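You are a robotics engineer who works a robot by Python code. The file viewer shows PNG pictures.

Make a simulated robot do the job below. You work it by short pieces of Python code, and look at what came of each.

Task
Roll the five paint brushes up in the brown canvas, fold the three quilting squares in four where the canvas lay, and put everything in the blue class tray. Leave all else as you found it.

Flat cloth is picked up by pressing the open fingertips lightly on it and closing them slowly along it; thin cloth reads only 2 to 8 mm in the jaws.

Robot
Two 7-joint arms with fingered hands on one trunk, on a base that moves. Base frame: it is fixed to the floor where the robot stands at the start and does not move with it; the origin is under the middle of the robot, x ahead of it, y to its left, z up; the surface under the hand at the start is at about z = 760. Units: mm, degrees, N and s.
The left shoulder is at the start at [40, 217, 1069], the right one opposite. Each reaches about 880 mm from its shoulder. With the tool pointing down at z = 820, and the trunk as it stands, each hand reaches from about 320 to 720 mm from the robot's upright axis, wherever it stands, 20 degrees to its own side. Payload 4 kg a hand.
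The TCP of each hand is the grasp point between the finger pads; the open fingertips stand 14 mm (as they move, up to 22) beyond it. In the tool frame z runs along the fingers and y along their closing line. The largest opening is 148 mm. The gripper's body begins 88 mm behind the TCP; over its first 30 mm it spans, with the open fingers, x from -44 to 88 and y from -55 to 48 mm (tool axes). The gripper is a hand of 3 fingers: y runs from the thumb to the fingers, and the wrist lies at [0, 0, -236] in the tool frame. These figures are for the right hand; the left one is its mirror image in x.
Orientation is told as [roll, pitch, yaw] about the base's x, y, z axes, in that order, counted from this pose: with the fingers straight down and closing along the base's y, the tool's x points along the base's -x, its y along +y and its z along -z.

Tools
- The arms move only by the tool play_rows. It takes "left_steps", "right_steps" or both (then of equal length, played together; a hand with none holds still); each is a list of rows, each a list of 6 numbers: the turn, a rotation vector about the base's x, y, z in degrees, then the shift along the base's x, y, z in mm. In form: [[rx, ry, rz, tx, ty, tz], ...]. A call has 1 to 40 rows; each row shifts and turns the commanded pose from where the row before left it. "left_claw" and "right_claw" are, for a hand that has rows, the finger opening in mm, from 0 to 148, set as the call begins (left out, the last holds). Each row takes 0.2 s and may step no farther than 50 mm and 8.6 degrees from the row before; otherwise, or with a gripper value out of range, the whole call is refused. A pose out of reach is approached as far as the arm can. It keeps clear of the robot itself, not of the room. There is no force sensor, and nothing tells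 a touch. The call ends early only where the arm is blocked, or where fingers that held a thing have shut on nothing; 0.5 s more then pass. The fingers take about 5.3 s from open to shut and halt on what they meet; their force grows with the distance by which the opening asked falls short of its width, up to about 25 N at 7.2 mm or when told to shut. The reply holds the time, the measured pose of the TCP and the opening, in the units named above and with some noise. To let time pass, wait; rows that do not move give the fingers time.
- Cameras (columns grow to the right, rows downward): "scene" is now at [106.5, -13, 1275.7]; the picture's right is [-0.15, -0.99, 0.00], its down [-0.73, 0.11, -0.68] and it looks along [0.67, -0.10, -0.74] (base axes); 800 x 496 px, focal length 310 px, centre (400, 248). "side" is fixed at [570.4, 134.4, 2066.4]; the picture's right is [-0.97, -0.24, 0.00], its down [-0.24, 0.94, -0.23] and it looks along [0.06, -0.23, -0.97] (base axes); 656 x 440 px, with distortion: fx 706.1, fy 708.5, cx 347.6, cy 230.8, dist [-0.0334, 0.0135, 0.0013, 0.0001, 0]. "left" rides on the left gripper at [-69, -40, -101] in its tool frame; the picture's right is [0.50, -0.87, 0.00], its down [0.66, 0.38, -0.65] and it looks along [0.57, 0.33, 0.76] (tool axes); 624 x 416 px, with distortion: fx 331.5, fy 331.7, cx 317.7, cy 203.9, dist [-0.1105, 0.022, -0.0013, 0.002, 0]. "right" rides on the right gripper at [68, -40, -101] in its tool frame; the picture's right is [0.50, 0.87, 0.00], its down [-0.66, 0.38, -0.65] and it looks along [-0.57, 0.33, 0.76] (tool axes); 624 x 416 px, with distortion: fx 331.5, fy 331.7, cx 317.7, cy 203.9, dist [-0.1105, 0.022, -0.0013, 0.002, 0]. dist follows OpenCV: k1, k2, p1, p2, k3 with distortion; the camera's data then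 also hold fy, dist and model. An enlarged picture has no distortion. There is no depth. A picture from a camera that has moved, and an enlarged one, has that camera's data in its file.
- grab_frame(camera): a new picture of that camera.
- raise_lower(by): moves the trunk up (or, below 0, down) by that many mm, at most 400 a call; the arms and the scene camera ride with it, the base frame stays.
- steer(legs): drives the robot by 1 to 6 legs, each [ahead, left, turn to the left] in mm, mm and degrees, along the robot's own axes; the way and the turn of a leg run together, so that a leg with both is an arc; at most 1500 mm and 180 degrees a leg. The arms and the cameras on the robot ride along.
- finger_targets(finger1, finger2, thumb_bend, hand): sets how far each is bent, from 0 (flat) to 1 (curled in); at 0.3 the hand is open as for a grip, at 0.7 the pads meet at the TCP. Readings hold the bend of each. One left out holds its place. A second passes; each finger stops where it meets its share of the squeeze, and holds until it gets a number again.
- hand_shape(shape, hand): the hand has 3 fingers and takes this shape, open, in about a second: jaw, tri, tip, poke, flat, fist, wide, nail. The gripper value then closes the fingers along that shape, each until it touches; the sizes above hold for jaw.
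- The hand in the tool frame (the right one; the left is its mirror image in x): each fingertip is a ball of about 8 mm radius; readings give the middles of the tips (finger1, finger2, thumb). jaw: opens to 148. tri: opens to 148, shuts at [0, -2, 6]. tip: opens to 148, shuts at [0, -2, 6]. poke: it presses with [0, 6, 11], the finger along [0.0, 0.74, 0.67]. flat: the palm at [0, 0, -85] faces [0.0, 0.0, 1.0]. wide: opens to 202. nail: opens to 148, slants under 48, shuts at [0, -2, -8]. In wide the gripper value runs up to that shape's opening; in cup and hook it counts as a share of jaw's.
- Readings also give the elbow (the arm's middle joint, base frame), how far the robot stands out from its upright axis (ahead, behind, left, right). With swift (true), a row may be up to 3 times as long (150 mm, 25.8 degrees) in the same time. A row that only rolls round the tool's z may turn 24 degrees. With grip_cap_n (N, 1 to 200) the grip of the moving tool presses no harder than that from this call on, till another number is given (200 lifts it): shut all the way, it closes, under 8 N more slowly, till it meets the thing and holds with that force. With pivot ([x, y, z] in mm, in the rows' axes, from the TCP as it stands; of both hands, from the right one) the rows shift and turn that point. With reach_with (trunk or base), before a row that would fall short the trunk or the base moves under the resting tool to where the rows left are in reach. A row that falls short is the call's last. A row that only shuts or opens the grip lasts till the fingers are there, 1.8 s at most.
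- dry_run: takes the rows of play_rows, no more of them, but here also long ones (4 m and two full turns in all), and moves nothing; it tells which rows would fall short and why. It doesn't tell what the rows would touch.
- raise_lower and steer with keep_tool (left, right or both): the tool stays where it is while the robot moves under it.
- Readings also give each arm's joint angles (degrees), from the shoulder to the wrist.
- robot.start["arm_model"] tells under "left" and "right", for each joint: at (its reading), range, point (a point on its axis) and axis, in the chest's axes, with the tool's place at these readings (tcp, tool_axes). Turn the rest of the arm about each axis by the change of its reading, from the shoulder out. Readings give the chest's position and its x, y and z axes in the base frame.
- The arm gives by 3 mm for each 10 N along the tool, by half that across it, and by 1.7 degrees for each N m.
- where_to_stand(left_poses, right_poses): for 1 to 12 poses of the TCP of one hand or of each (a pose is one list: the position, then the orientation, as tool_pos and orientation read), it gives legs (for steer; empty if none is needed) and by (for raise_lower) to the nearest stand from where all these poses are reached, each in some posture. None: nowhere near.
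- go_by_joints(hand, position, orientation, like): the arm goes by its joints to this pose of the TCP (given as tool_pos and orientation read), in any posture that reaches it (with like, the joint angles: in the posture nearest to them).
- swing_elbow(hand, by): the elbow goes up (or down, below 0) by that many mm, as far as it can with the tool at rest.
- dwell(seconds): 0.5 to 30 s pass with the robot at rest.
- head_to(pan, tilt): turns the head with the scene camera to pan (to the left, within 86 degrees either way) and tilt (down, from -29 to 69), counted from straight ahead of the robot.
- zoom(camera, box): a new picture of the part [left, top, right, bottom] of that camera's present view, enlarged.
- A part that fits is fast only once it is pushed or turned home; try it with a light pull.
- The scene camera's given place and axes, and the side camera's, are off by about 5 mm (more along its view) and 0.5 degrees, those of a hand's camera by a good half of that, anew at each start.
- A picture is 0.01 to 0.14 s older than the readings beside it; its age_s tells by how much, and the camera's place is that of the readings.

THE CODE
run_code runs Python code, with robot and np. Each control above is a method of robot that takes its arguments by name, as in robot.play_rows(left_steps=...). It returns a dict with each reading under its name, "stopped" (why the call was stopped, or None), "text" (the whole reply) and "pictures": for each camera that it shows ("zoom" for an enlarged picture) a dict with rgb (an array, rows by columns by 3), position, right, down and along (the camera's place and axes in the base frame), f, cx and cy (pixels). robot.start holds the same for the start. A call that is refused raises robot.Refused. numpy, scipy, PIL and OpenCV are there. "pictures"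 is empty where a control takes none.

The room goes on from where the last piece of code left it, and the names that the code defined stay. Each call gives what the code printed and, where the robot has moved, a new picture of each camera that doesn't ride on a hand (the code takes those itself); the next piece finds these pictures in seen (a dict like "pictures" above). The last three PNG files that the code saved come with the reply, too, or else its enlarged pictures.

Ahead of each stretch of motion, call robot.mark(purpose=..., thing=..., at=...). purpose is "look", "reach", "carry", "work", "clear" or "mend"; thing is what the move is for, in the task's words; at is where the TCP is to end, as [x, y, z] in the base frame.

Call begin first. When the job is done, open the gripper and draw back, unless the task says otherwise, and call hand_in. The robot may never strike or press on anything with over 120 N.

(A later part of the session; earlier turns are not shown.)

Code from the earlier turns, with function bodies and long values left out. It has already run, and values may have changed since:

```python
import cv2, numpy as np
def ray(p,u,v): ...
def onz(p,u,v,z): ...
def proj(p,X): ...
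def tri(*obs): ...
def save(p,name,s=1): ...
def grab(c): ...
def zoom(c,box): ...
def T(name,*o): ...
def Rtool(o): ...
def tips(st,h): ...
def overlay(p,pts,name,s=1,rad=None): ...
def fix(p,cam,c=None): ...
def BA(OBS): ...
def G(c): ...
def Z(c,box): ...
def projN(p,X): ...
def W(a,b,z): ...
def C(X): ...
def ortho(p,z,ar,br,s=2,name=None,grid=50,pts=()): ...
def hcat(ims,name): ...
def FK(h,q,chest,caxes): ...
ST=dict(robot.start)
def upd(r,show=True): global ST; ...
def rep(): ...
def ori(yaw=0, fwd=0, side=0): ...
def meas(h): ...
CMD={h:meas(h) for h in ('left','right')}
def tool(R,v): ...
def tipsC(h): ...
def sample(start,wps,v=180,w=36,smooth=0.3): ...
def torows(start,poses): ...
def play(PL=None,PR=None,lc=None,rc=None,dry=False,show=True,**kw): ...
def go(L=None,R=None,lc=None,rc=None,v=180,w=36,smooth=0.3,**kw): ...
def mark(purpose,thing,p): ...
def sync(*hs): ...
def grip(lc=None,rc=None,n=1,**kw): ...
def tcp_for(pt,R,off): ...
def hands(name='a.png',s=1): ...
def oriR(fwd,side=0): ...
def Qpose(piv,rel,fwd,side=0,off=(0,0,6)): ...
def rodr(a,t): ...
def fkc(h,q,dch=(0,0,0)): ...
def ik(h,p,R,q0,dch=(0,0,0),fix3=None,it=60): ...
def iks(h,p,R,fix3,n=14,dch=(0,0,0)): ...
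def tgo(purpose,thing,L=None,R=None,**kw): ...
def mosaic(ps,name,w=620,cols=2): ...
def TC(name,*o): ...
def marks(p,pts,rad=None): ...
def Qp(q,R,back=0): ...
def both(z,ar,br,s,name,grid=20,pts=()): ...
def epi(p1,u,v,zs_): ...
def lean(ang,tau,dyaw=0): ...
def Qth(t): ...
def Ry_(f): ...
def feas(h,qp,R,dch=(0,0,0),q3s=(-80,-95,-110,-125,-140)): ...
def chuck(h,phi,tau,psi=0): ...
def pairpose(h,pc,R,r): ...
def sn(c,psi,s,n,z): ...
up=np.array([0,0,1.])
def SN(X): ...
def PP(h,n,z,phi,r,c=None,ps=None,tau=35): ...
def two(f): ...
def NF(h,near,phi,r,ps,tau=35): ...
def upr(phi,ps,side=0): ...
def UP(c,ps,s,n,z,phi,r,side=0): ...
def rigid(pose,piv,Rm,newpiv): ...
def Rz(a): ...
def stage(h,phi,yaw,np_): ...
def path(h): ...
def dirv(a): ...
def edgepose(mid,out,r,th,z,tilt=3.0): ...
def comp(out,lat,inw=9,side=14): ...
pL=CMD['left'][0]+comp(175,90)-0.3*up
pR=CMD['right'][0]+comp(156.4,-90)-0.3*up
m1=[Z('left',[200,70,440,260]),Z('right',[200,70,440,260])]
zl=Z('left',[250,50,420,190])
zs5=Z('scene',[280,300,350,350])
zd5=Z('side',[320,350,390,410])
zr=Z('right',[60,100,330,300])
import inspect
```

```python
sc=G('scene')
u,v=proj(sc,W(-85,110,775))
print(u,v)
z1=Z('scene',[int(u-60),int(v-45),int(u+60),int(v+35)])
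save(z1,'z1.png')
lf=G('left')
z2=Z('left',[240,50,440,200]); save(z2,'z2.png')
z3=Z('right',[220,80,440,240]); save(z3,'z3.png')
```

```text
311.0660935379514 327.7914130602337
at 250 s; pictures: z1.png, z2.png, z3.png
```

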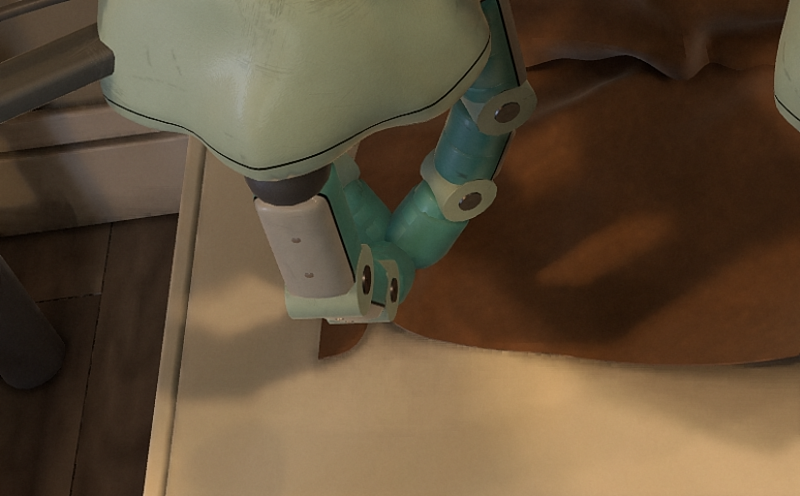

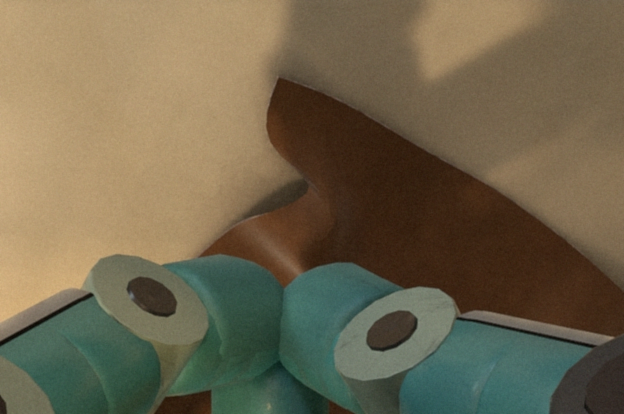

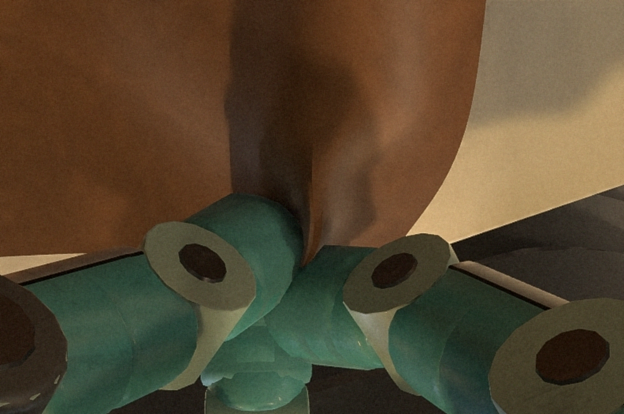

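```python
c=TC('corner',(z1,319,359),(z2,279,78))
for u,v in [(279,78),(268,130),(305,180),(250,218),(205,250),(400,133),(500,195),(620,305)]:
    print((u,v),C(onz(z2,u,v,762)),C(onz(z2,u,v,770)))
for u,v in [(319,359),(345,352),(367,325),(395,324),(420,338),(470,347),(560,355),(650,361),(740,364),(322,320),(358,145)]:
    print((u,v),C(onz(z1,u,v,762)),C(onz(z1,u,v,770)))
ortho(lf,763,(-140,0),(40,180),5,'o.png',grid=10)
```

```text
corner [-96.4 135.9 758.9] [0.1, 0.1]
(279, 78) [-96.8 136.7 762. ] [-97.7 139.1 770. ]
(268, 130) [-94.7 128.3 762. ] [-95.8 131.2 770. ]
(305, 180) [-85.2 123.2 762. ] [-86.9 126.3 770. ]
(250, 218) [-90.8 112.6 762. ] [-92.1 116.3 770. ]
(205, 250) [-95.5 103.3 762. ] [-96.6 107.5 770. ]
(400, 133) [-74.9 137.3 762. ] [-77.  139.7 770. ]
(500, 195) [-53.9 135.4 762. ] [-57.2 137.9 770. ]
(620, 305) [-21.4 126.9 762. ] [-26.6 129.8 770. ]
(319, 359) [-98.2 135.  762. ] [-102.5  132.8  770. ]
(345, 352) [-97.1 127.8 762. ] [-101.4  125.7  770. ]
(367, 325) [-89.4 122.  762. ] [-93.9 120.  770. ]
(395, 324) [-90.3 114.  762. ] [-94.7 112.1 770. ]
(420, 338) [-95.8 106.7 762. ] [-100.1  104.9  770. ]
(470, 347) [-100.7   92.3  762. ] [-105.    90.8  770. ]
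(560, 355) [-107.    66.7  762. ] [-111.2   65.6  770. ]
(650, 361) [-112.6   41.3  762. ] [-116.7   40.5  770. ]
(740, 364) [-117.3   15.8  762. ] [-121.3   15.5  770. ]
(322, 320) [-85.9 135.1 762. ] [-90.4 132.9 770. ]
(358, 145) [-27.1 128.4 762. ] [-32.5 126.3 770. ]
at 250 s; pictures: o.png
```

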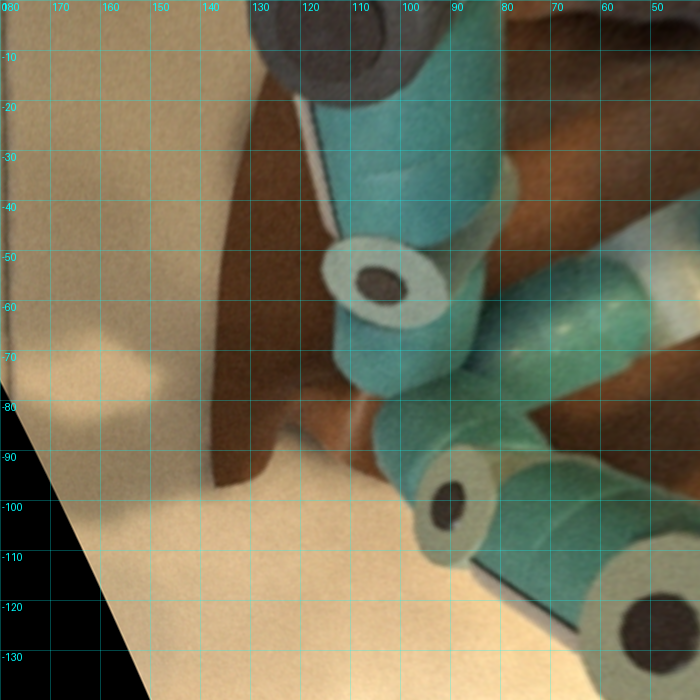

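```python
P0=edgepose((-85.5,102.5),172,30,52,768.5)
print(P0[0])
tgo('mend','brown canvas',L=[(P0[0]+[0,0,22],P0[1],25),('wait',0.5),(P0[0]+[0,0,6],None,35),(P0[0],None,15)],lc=44)
print(tipsC('left'))
hands()
```

```text
[-100.   104.5  775.3]
left [-100.5  104.4  776.7] err [-0.4 -0.2  1.4] [0.1 0.1 0. ] grip 44.5 tipz [772.4 769.8 769.4] q [  92   30 -103  122 -121   95  116] elb [-109.  376. 1072.]
[[-130.3  109.   772.4]
 [ -89.3   76.7  769.8]
 [ -82.8  127.9  769.4]]
at 253 s; pictures: scene, side, a.png
```

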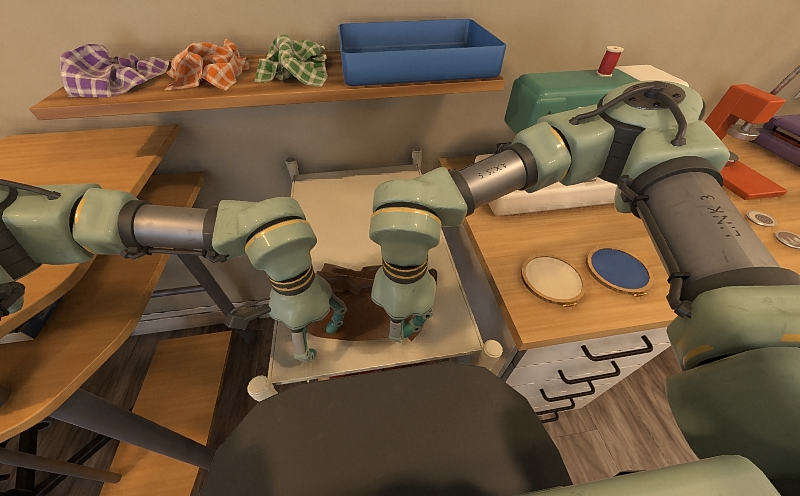

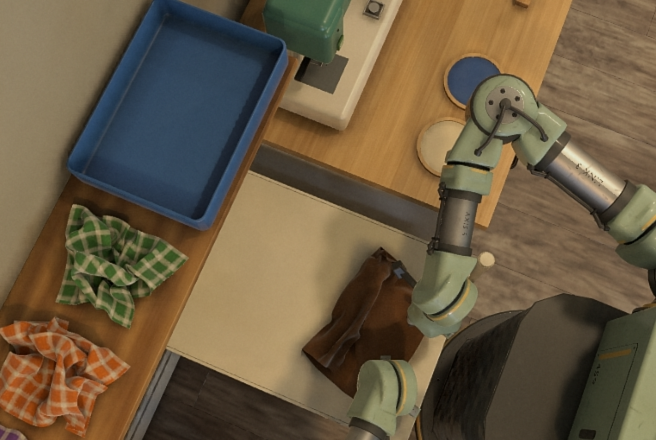

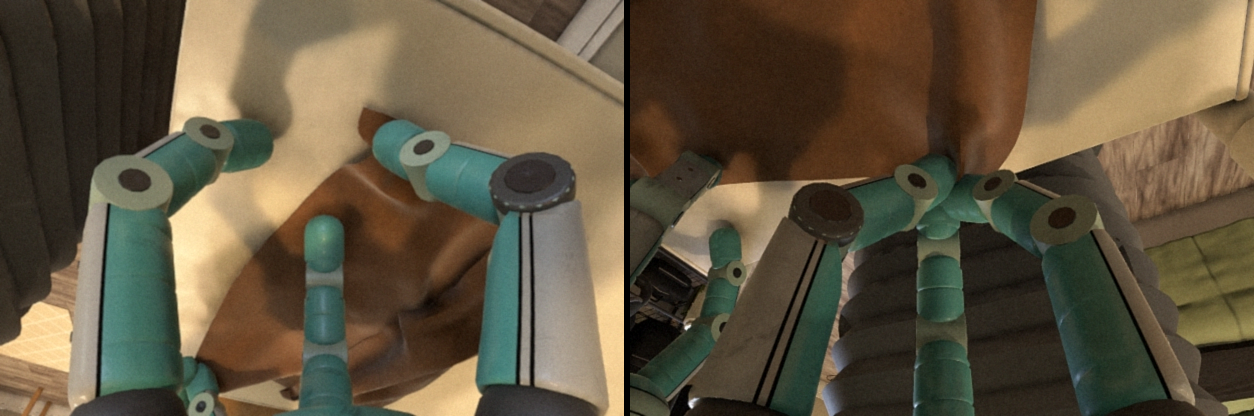

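```python
d=comp(172,90,10,16)
p1=P0[0]+d
mark('mend','brown canvas',p1+[0,0,25])
go(L=[(p1,None,np.linalg.norm(d)/1.4),('wait',0.6),(p1+[3,0,8],None,25),(p1+[6,0,25],None,50)],lc=0,smooth=0.1)
print(tipsC('left'))
hands()
both(765,(-170,130),(-190,190),2.5,'top.png',grid=20)
```

```text
left [-86.6  87.1 800.3] err [-0.2 -0.2  0. ] [0.1 0.1 0. ] grip 0.0 tipz [793.9 793.1 794.1] q [  94   27 -101  119 -118   97  114] elb [-102.  359. 1087.]
[[-91.2  86.7 793.9]
 [-85.   78.7 793.1]
 [-82.9  92.3 794.1]]
at 258 s; pictures: scene, side, a.png, top.png
```

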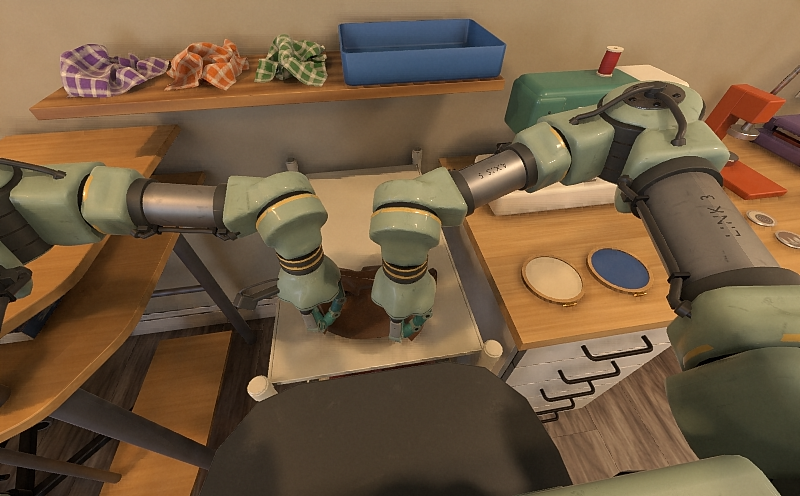

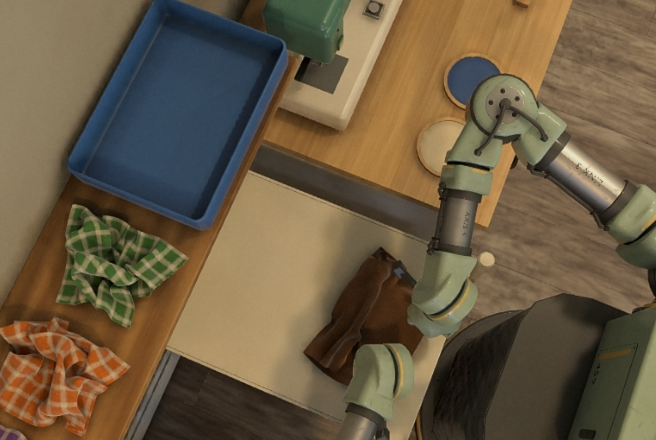

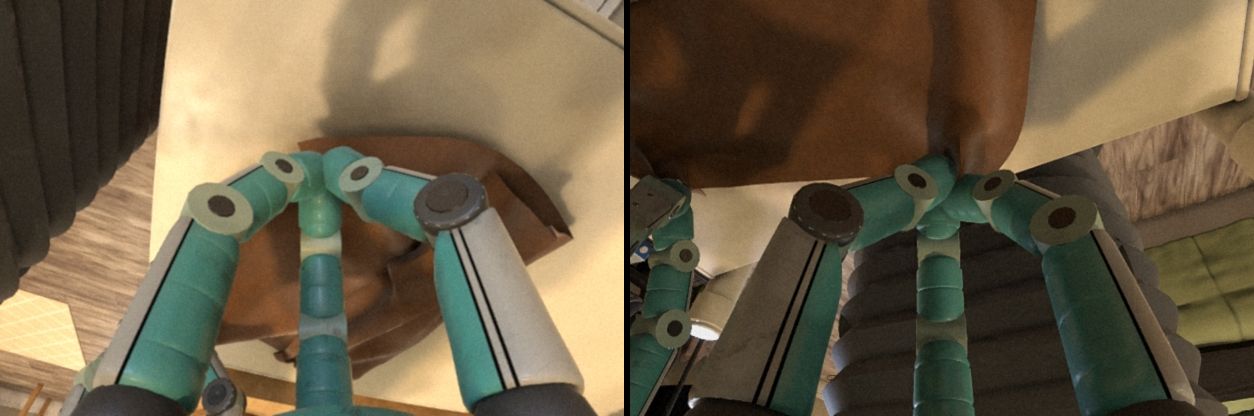

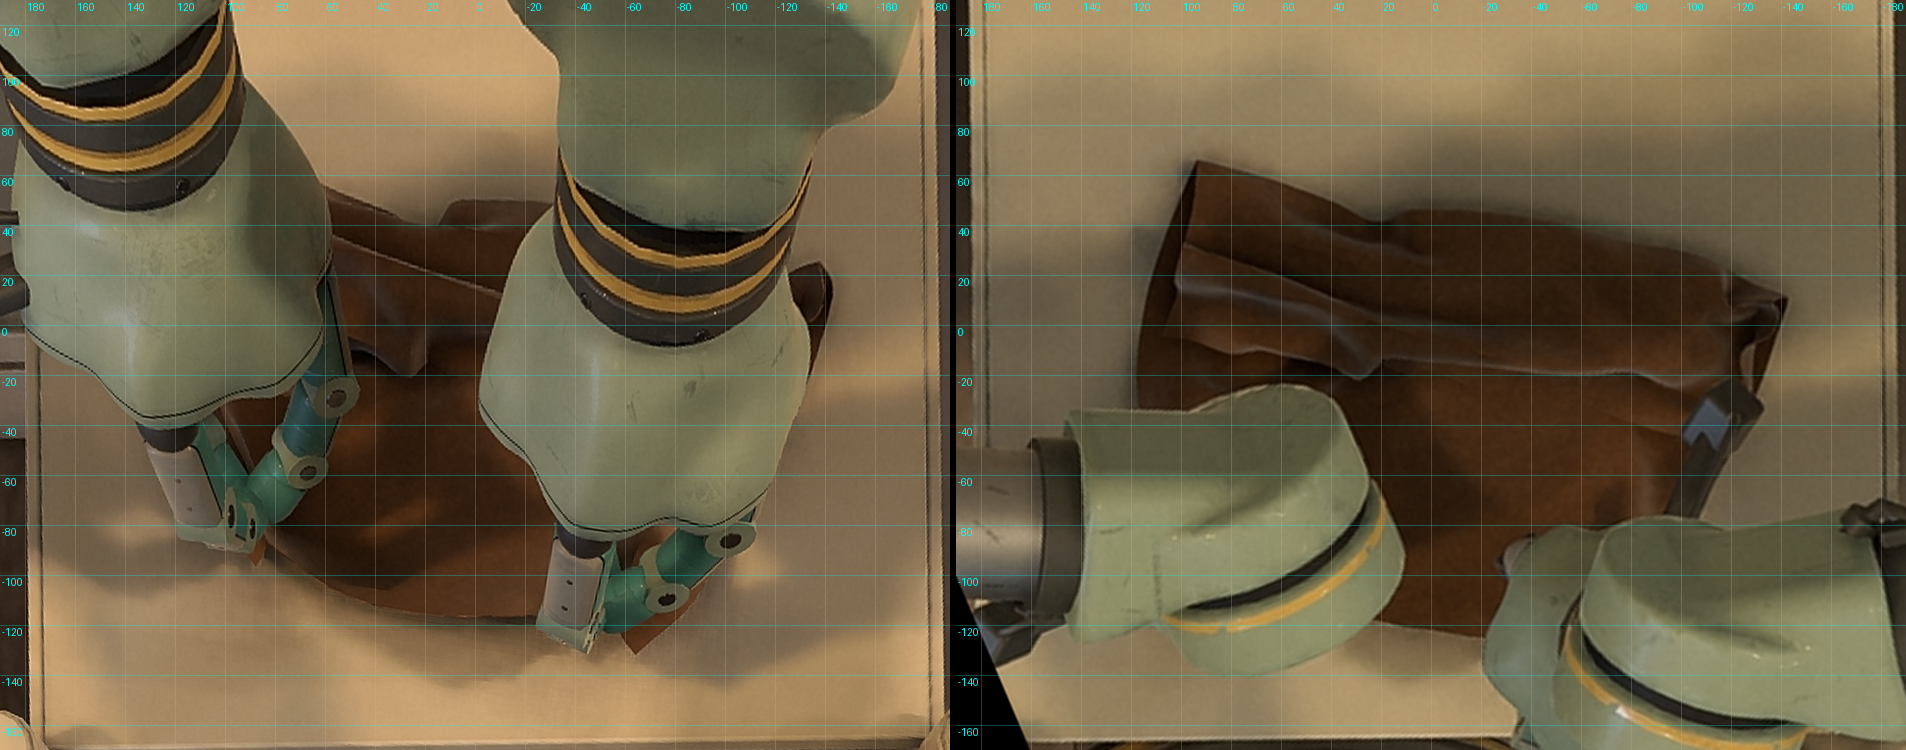

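```python
sc=G('scene')
u,v=proj(sc,W(-87,87,790))
z1=Z('scene',[int(u-50),int(v-40),int(u+70),int(v+35)])
save(z1,'z1.png')
z2=Z('left',[240,90,440,240]); save(z2,'z2.png')
z3=Z('right',[0,100,200,250]); save(z3,'z3.png')
print(ST.keys())
```

```text
dict_keys(['stopped', 'text', 'clock', 'left_tool_pos', 'left_orientation', 'left_grip_width', 'left_shape', 'left_bend', 'left_fingertips', 'left_joint angles', 'left_elbow', 'right_tool_pos', 'right_orientation', 'right_grip_width', 'right_shape', 'right_bend', 'right_fingertips', 'right_joint angles', 'right_elbow', 'trunk travel left (down, up)', 'robot x, y, heading', 'stands out', 'chest position', 'chest axes', 'head pan, tilt', 'pictures', 'arm_model', "left joints allow a turn about the tool's z of", "right joints allow a turn about the tool's z of"])
at 262 s; pictures: z1.png, z2.png, z3.png
```

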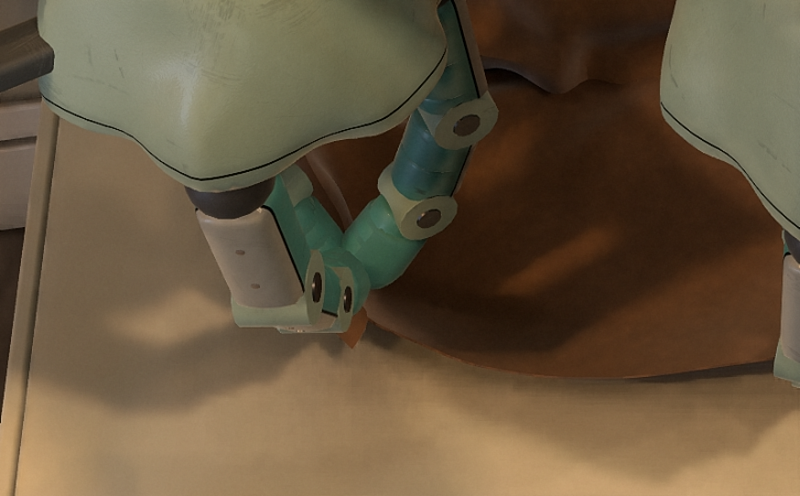

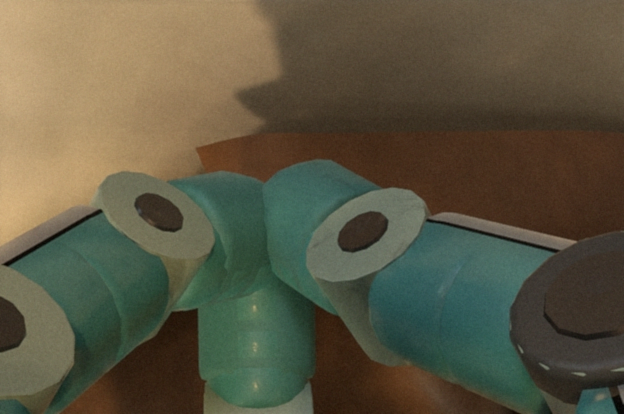

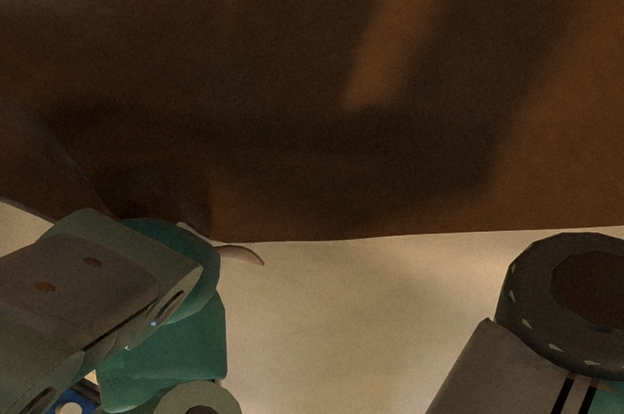

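```python
TC('corner',(z1,353,348),(z2,196,147),(z3,264,264))
print(tipsC('left'),ST['left_bend'],ST['right_bend'])
```

```text
corner [-99.5  87.3 771.4] [1.3, 1.1, 0.9]
[[-91.2  86.7 793.9]
 [-85.   78.7 793.1]
 [-82.9  92.3 794.1]] [0.71, 0.69, 0.7] [0.73, 0.69, 0.7]
at 262 s; pictures: none, as the robot has not moved
```

```python
RL0=CMD['left'][1]; RR0=CMD['right'][1]
def arcp(piv,r,phi,b): return np.array([piv[0]-r*np.cos(np.radians(phi)),b,piv[1]+r*np.sin(np.radians(phi))])
L=[];R=[]
for phi,t,db in [(35,-2,-2),(50,-5,-5),(65,-8,-8),(80,-11,-11)]:
    Rt=ori(0,t)
    pl=Qp(arcp((-8,765),82,phi,86+db),Rt*RL0); pr=Qp(arcp((-14,765),118,phi,-47+db),Rt*RR0)
    L.append((pl[0],pl[1],82*0.262/0.35)); R.append((pr[0],pr[1],118*0.262/0.35))
tgo('work','brown canvas',L=L,R=R)
hands()
sc=G('scene'); u,v=proj(sc,W(-10,0,800)); z1=Z('scene',[int(u-110),int(v-70),int(u+110),int(v+70)]); save(z1,'z1.png')
```

```text
left [-20.6  74.3 851.6] err [ 0.2 -0.7  0. ] [ 0.1 -0.1 -0.1] grip 0.0 tipz [846.2 844.3 844.9] q [  99   21 -101   92 -103  106   87] elb [ -91.  321. 1119.]
right [-34.1 -58.7 886.9] err [-1.1 -0.5 -0.1] [-0.1  0.   0.1] grip 0.0 tipz [884.8 881.5 880.6] q [ 105   20 -104   95  -95  102    2] elb [ -98. -316. 1156.]
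at 267 s; pictures: scene, side, a.png, z1.png
```

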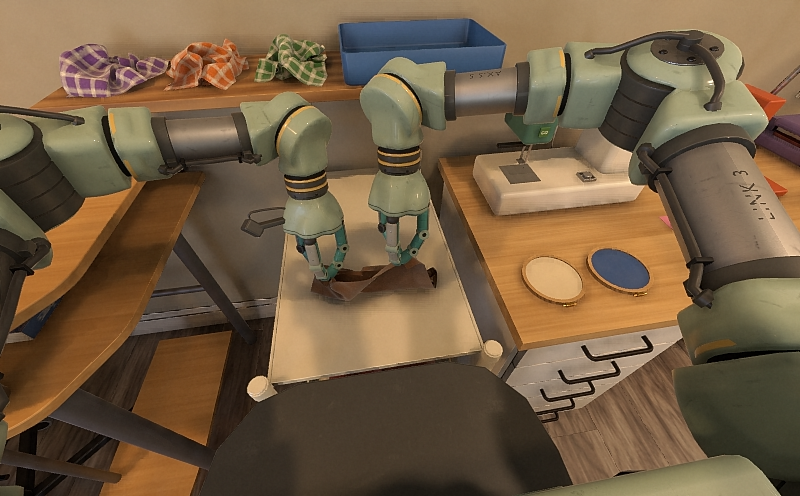

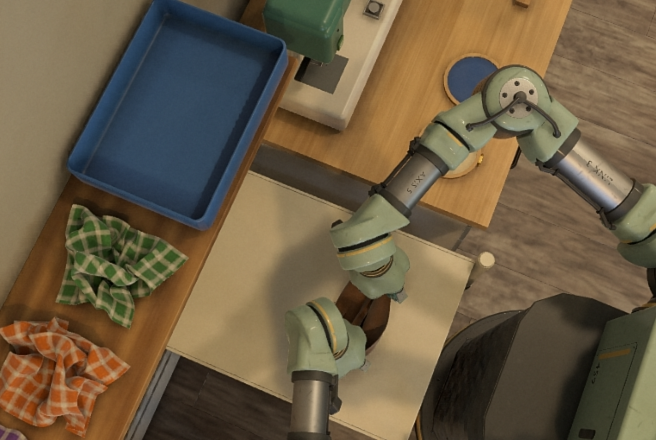

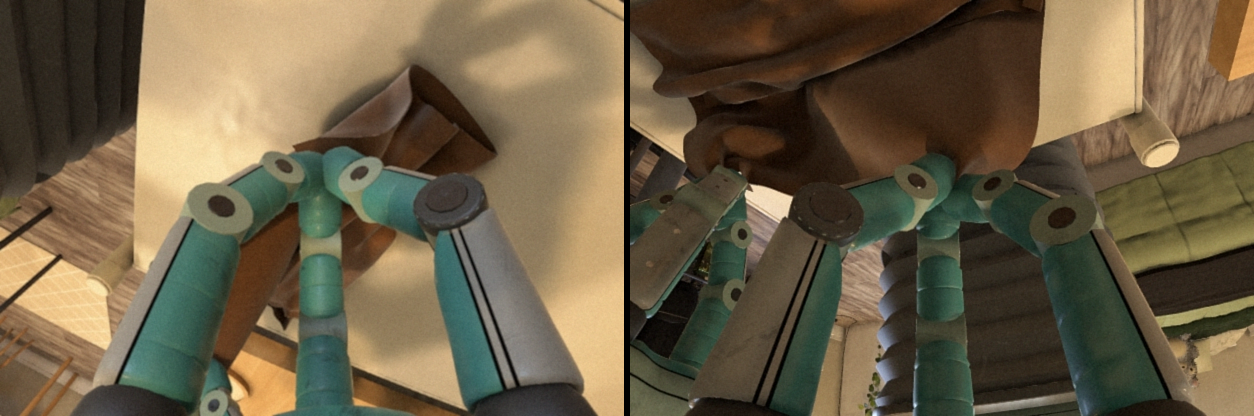

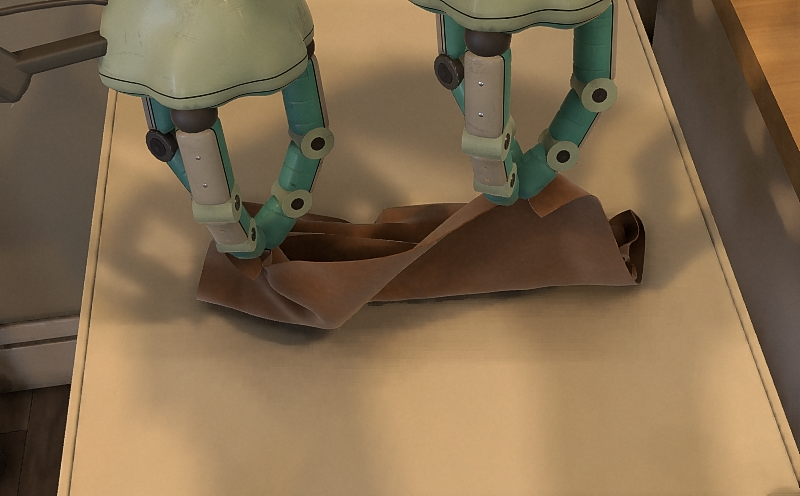

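```python
both(765,(-100,130),(-190,190),2.5,'top.png',grid=20)
lf=G('left'); rt=G('right')
z2=Z('left',[200,40,520,340]); save(z2,'z2.png')
z3=Z('right',[0,0,440,290]); save(z3,'z3.png')
print(C(onz(z1,335,328,790)),C(onz(z1,335,328,800)),C(onz(z1,197,299,785)))
```

```text
[-47.5  38.3 790. ] [-54.2  37.4 800. ] [-14.8 111.7 785. ]
at 267 s; pictures: top.png, z2.png, z3.png
```

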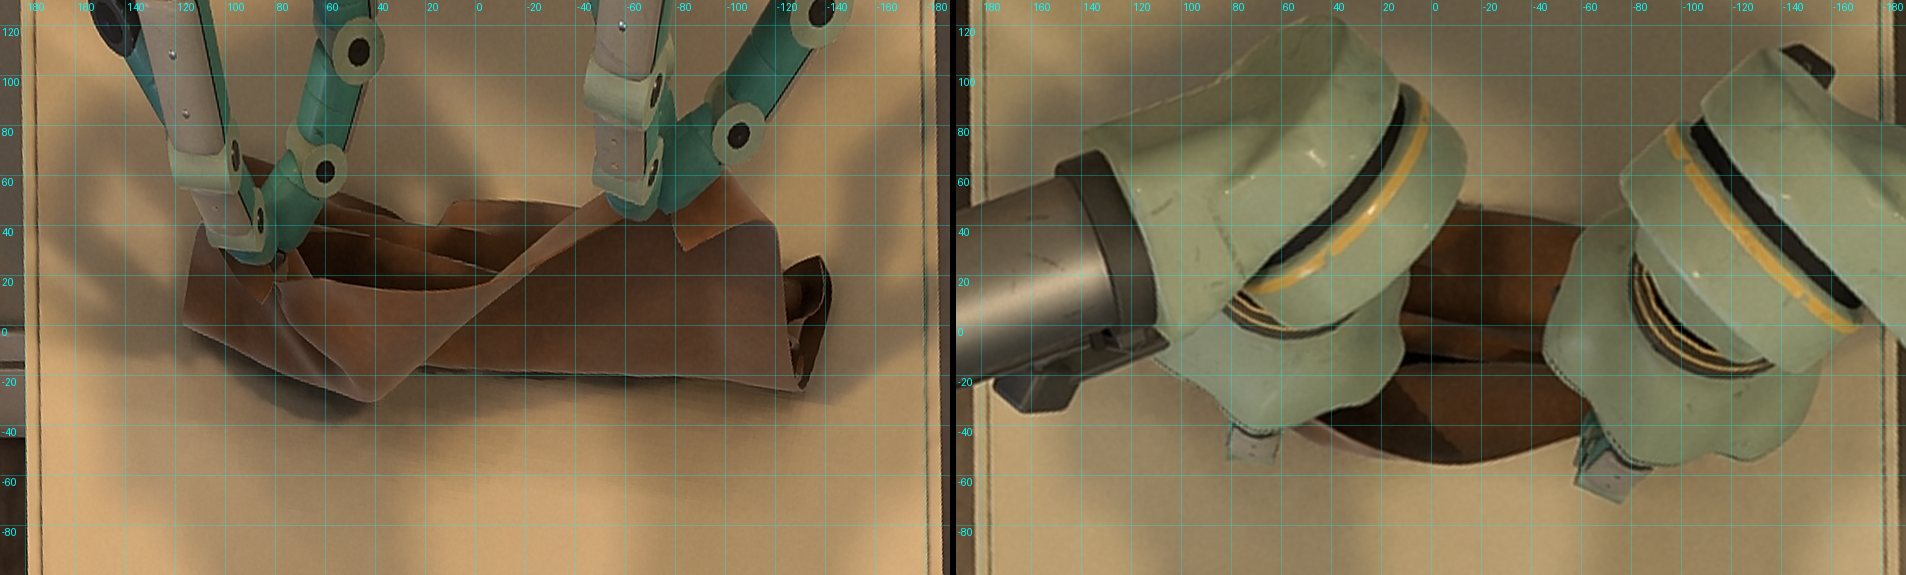

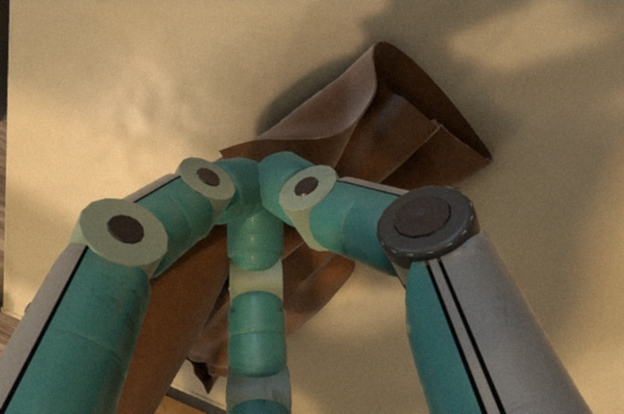

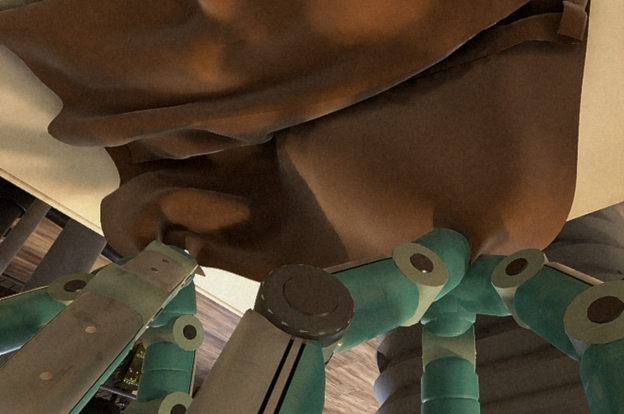

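```python
L=[];R=[]
seq=[(arcp((-8,783),76,100,75),arcp((-12,783),102,100,-61),-16,-14),
     (arcp((-8,783),79,120,74),arcp((-12,783),104,120,-63),-20,-16),
     (arcp((-8,783),80,140,73),arcp((-12,783),105,140,-65),-24,-17),
     (arcp((-8,783),80,160,72),arcp((-12,783),105,160,-67),-26,-17),
     (np.array([72,72,786.]),np.array([92,-68,786.]),-26,-17)]
pL=CMD['left'][0];pR=CMD['right'][0]
for ql,qr,tl,tr in seq:
    pl=Qp(ql,ori(0,tl)*RL0); pr=Qp(qr,ori(0,tr)*RR0)
    L.append((pl[0],pl[1],np.linalg.norm(pl[0]-pL)/0.4)); R.append((pr[0],pr[1],np.linalg.norm(pr[0]-pR)/0.4)); pL=pl[0];pR=pr[0]
    print(pl[0]+tool(pl[1],(0,0,-236)),pr[0]+tool(pr[1],(0,0,-236)))
tgo('work','brown canvas',L=L,R=R)
hands()
sc=G('scene'); u,v=proj(sc,W(30,0,790)); z1=Z('scene',[int(u-100),int(v-60),int(u+100),int(v+60)]); save(z1,'z1.png')
```

```text
[  83.9   73.2 1086.7] [  75.4  -66.1 1115.1]
[ 125.9   72.2 1074.2] [ 117.8  -68.1 1102.2]
[ 163.    71.2 1050.1] [ 150.2  -70.1 1078.2]
[ 184.4   70.2 1022.1] [ 168.4  -72.1 1046.6]
[189.2  70.2 997.7] [ 173.8  -73.1 1013.7]
left [ 76.1  72.4 789.3] err [ 1.2  0.4 -1.9] [ 0.1 -0.2 -0.1] grip 0.0 tipz [785.5 782.1 782.2] q [  83   -6  -87   17 -142  144   19] elb [ -82.  151. 1029.]
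right [ 93.5 -68.2 791.5] err [-0.5 -0.1 -0.1] [-0.1 -0.1 -0. ] grip 0.0 tipz [790.2 786.8 785. ] q [  93    3 -116   40  -92  111  -39] elb [ -73. -204. 1075.]
at 273 s; pictures: scene, side, a.png, z1.png
```

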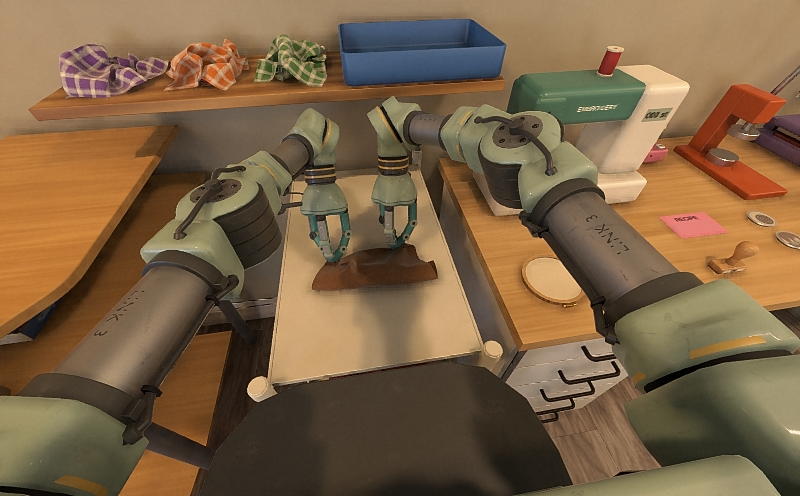

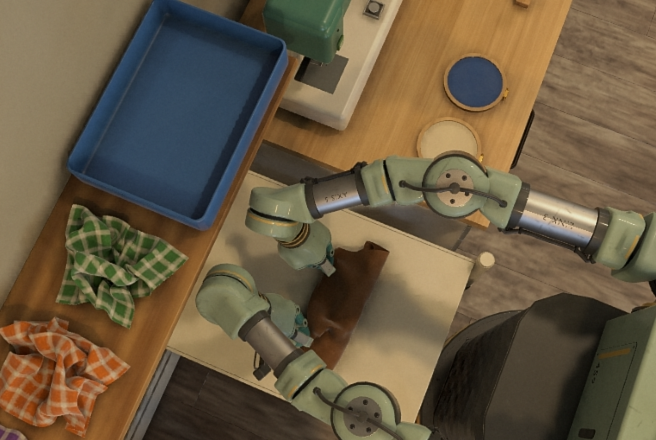

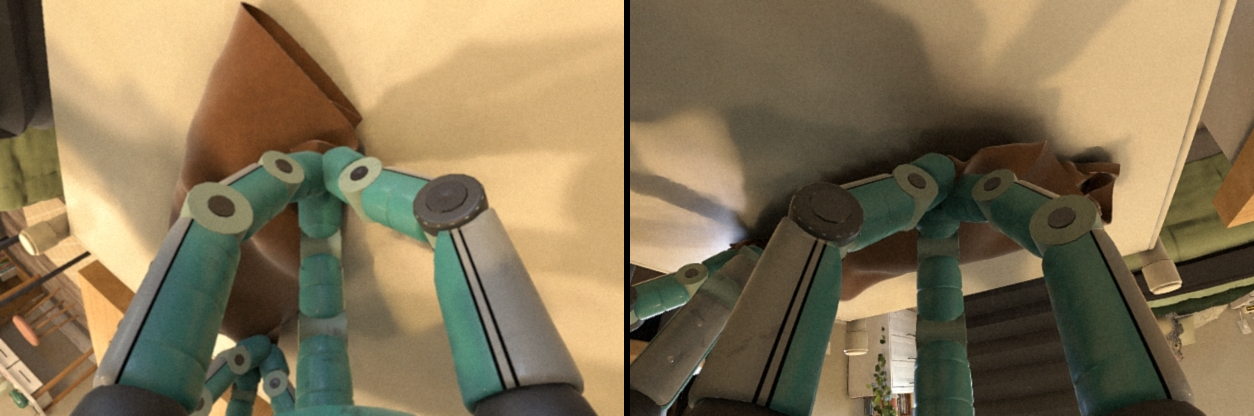

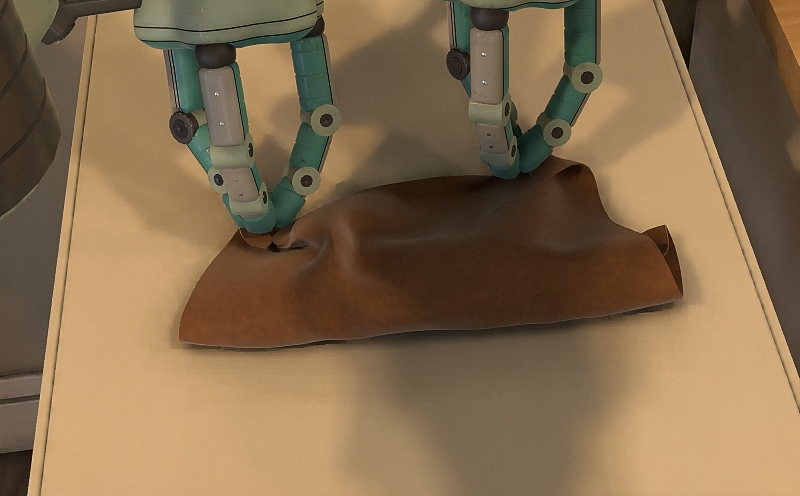

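```python
RLe=CMD['left'][1];RRe=CMD['right'][1]
pl=Qp((74,72,779),ori(0,-22)*RL0); pr=Qp((95,-68,774),ori(0,-17)*RR0)
tgo('work','brown canvas',L=[(pl[0],pl[1],30)],R=[(pr[0],pr[1],35)])
pl2=Qp((80,74,792),ori(0,-16)*RL0); pr2=Qp((102,-70,788),ori(0,-12)*RR0)
pl3=Qp((72,90,840),ori(0,-4)*RL0); pr3=Qp((90,-70,845),ori(0,-2)*RR0)
tgo('clear','brown canvas',L=[('wait',0.5),(pl2[0],pl2[1],30),(pl3[0],pl3[1],80)],R=[('wait',0.5),(pr2[0],pr2[1],30),(pr3[0],pr3[1],90)],lc=20,rc=20)
hands()
both(775,(-100,130),(-190,190),2.5,'top.png',grid=20)
sc=G('scene'); u,v=proj(sc,W(30,0,790)); z1=Z('scene',[int(u-100),int(v-60),int(u+100),int(v+60)]); save(z1,'z1.png')
```

```text
left [ 76.4  71.6 783.8] err [-0.1 -0.3 -0.6] [0.1 0.1 0.3] grip 0.0 tipz [779.6 776.6 777.4] q [  82    2  -83   35 -138  138   35] elb [ -77.  197. 1022.]
right [ 97.  -69.  779.5] err [-0.  -0.9 -0.1] [-0.1 -0.1 -0. ] grip 0.0 tipz [778.2 774.8 773. ] q [  91    1 -116   37  -93  111  -41] elb [ -73. -197. 1065.]
left [ 72.6  90.2 844.9] err [-0.1  0.2 -1.1] [0.3 0.1 0.1] grip 20.5 tipz [841.3 837.9 838. ] q [  85   17  -78   74 -140  130   62] elb [ -84.  298. 1043.]
right [ 90.  -71.1 850.6] err [-0.5 -1.  -0.4] [-0.2  0.2  0. ] grip 19.4 tipz [844.5 846.  843.5] q [ 102   14 -110   71  -98   96  -14] elb [ -84. -276. 1137.]
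at 279 s; pictures: scene, side, a.png, top.png, z1.png
```

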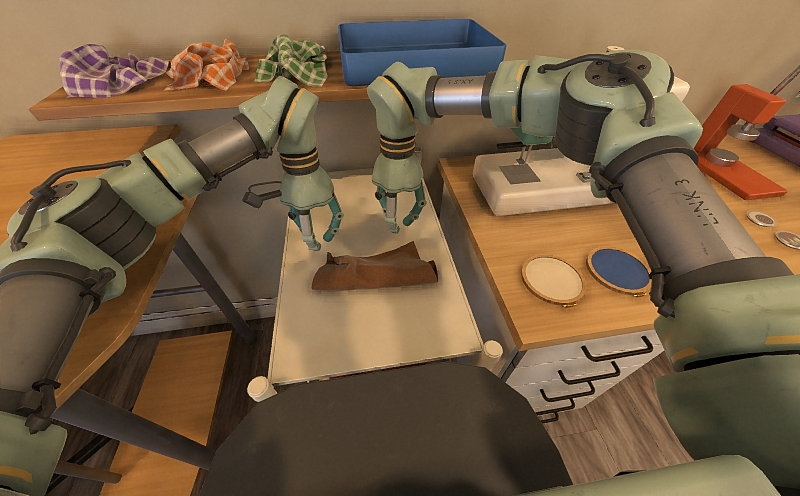

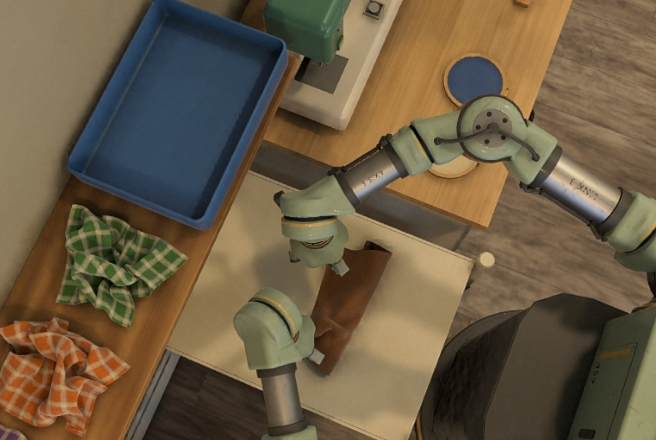

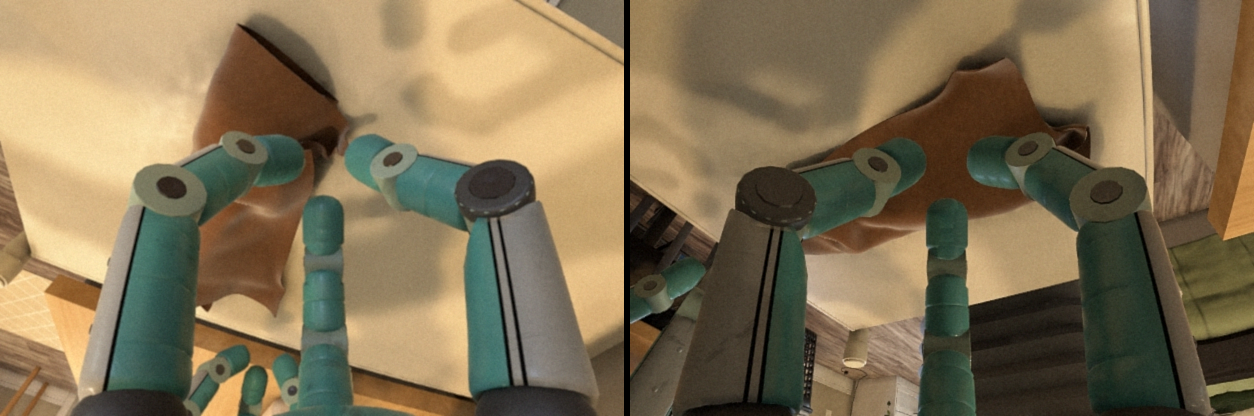

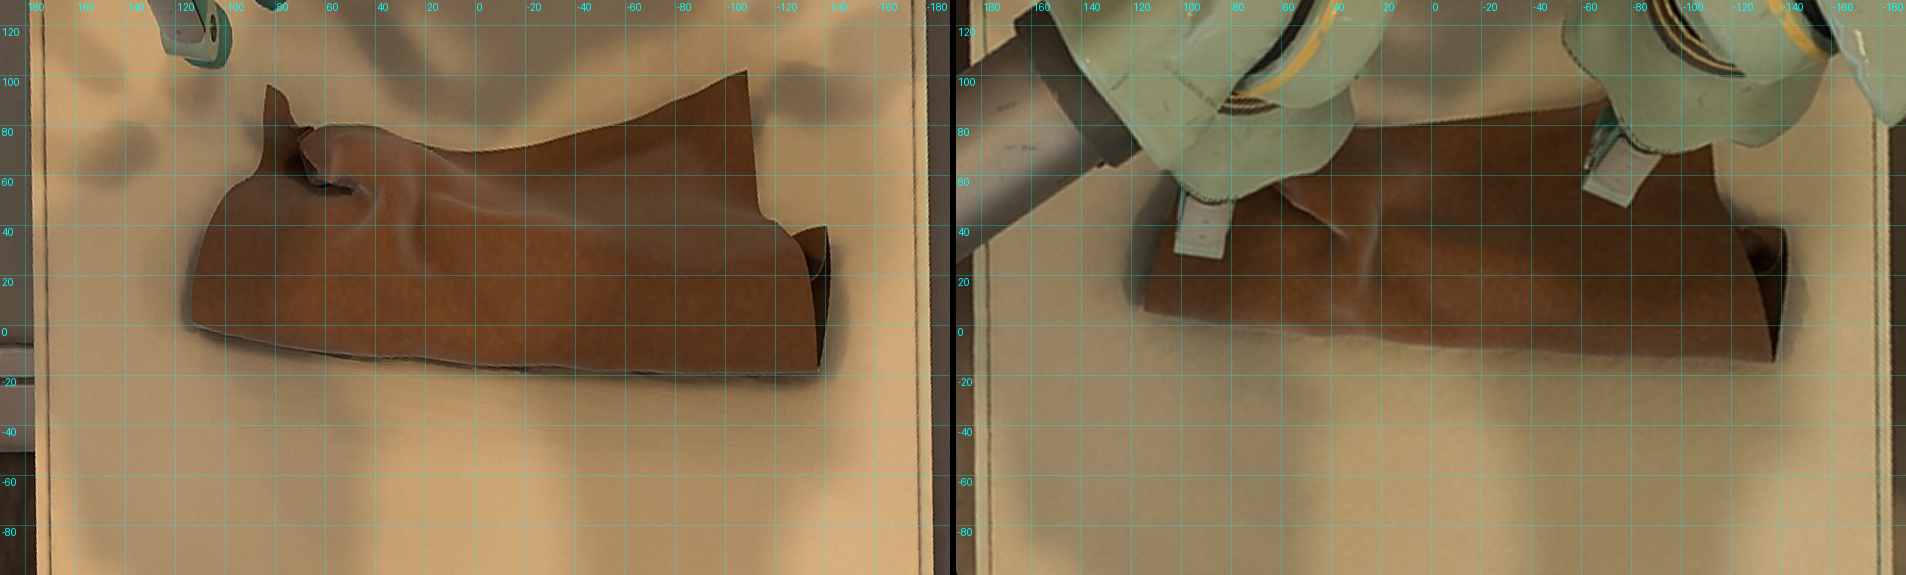

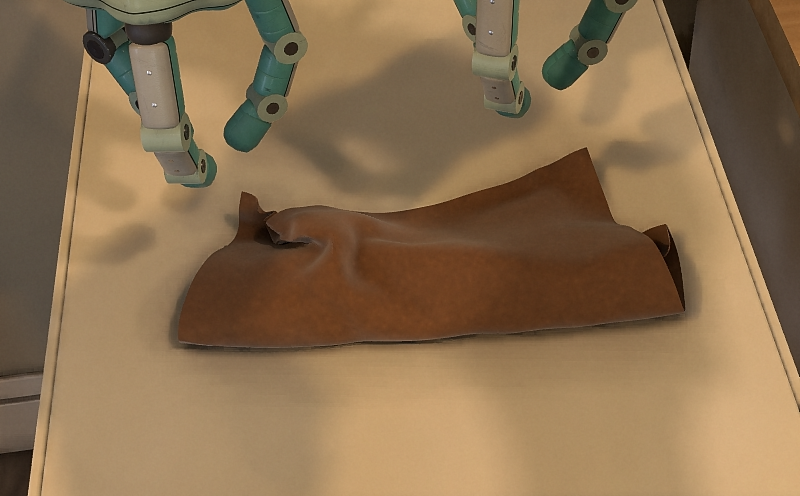

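```python
print(ST['chest position'],ST['trunk travel left (down, up)'],ST['robot x, y, heading'],ST['stands out'])
sc=G('scene'); sd=G('side')
z1=Z('scene',[325,5,525,105]); save(z1,'z1.png')
z2=Z('side',[50,0,320,240]); save(z2,'z2.png')
for dz in (100,150,200):
  for a,f in ((395,55),(395,58),(385,52),(400,60)):
    R=ori(90,f); 
    q,e,P=ik('right',np.array([a,-149,1085.]),R,ST['right_joint angles'],(0,0,dz))
    print(dz,a,f,np.round(q).astype(int),round(e,1))
```

```text
[123.3, 57.2, 1069.7] [-240.0, 265.0] [116.8, 60.9, -8.7] [680.0, 280.0, 370.0, 360.0]
100 395 55 [  95    2  -95   17 -115   48   12] 0.3
100 395 58 [  95    7  -98   29 -123   45   25] 0.1
100 385 52 [  97    3  -97   21 -115   52   12] 0.3
100 400 60 [  95    7  -98   29 -125   43   28] 0.1
150 395 55 [  91    4  -97   22 -119   44   20] 0.4
150 395 58 [  91    7  -99   31 -127   42   31] 0.1
150 385 52 [  93    5  -98   26 -119   48   19] 0.2
150 400 60 [  90    7  -98   30 -130   39   34] 0.2
200 395 55 [  86    2  -95   17 -120   38   20] 0.5
200 395 58 [  86    6  -98   28 -130   37   35] 0.4
200 385 52 [  88    4  -98   24 -120   43   22] 0.3
200 400 60 [  85    5  -98   25 -131   34   36] 0.1
at 279 s; pictures: z1.png, z2.png
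```

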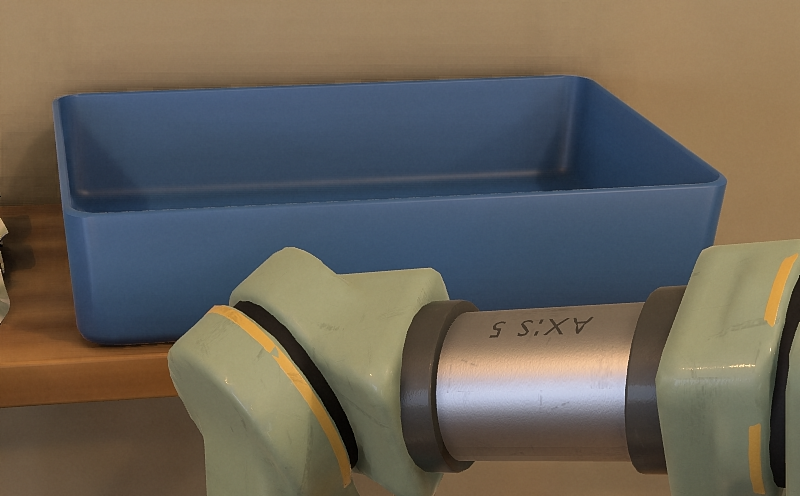

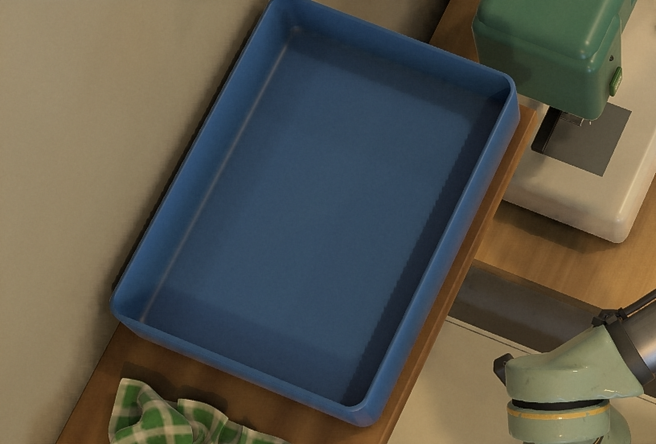

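```python
TC('fl',(z1,72,213),(z2,361,412)); TC('fr',(z1,724,180),(z2,512,81)); TC('bl',(z1,57,98),(z2,114,309))
TC('floor bl',(z1,83,197),(z2,148,318)); TC('floor br',(z1,566,174),(z2,295,33))
a=ortho(z2,1113,(200,480),(-330,30),2.5,'o.png',grid=20)
print(robot.start['text'][-1500:])
```

```text
fl [ 237.8    0.3 1113.8] [0.4, 0.4]
fr [ 246.  -295.2 1113.1] [0.8, 0.8]
bl [ 449.2    2.3 1112.3] [2.1, 2.1]
floor bl [ 443.6   -7.  1066.9] [3.4, 3.4]
floor br [ 449.4 -287.6 1065.5] [1.0, 1.0]
clock: 0.0
left_tool_pos: [431.6, 136.2, 984.4]
left_orientation: [0.0, -0.1, 0.0]
left_grip_width: 147.9
left_shape: jaw
left_bend: [0.3, 0.3, 0.3]
left_fingertips: [[-70.9, 41.3, 5.5], [71.5, 40.7, 6.1], [-0.6, -82.3, 5.8]]
left_joint angles: [108.3, 34.4, -85.3, 110.3, -112.8, 122.0, -54.1]
left_elbow: [341.0, 398.0, 1171.0]
right_tool_pos: [437.3, -256.9, 924.6]
right_orientation: [0.1, 0.1, 0.1]
right_grip_width: 147.9
right_shape: jaw
right_bend: [0.3, 0.3, 0.3]
right_fingertips: [[70.6, 40.3, 6.4], [-71.1, 42.1, 5.7], [0.0, -82.5, 6.3]]
right_joint angles: [93.0, 51.6, -75.6, 114.3, -129.2, 131.5, 106.0]
right_elbow: [289.0, -485.0, 1090.0]
trunk travel left (down, up): [-238.0, 267.0]
robot x, y, heading: [-1.1, 0.7, -0.0]
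stands out: [530.0, 280.0, 460.0, 560.0]
chest position: [4.7, -0.6, 1068.1]
chest axes: [[1.0, 0.0, -0.0044], [0.0, 1.0, 0.0006], [0.0044, -0.0006, 1.0]]
head pan, tilt: [-8.6, 47.2]
at 279 s; pictures: o.png
```

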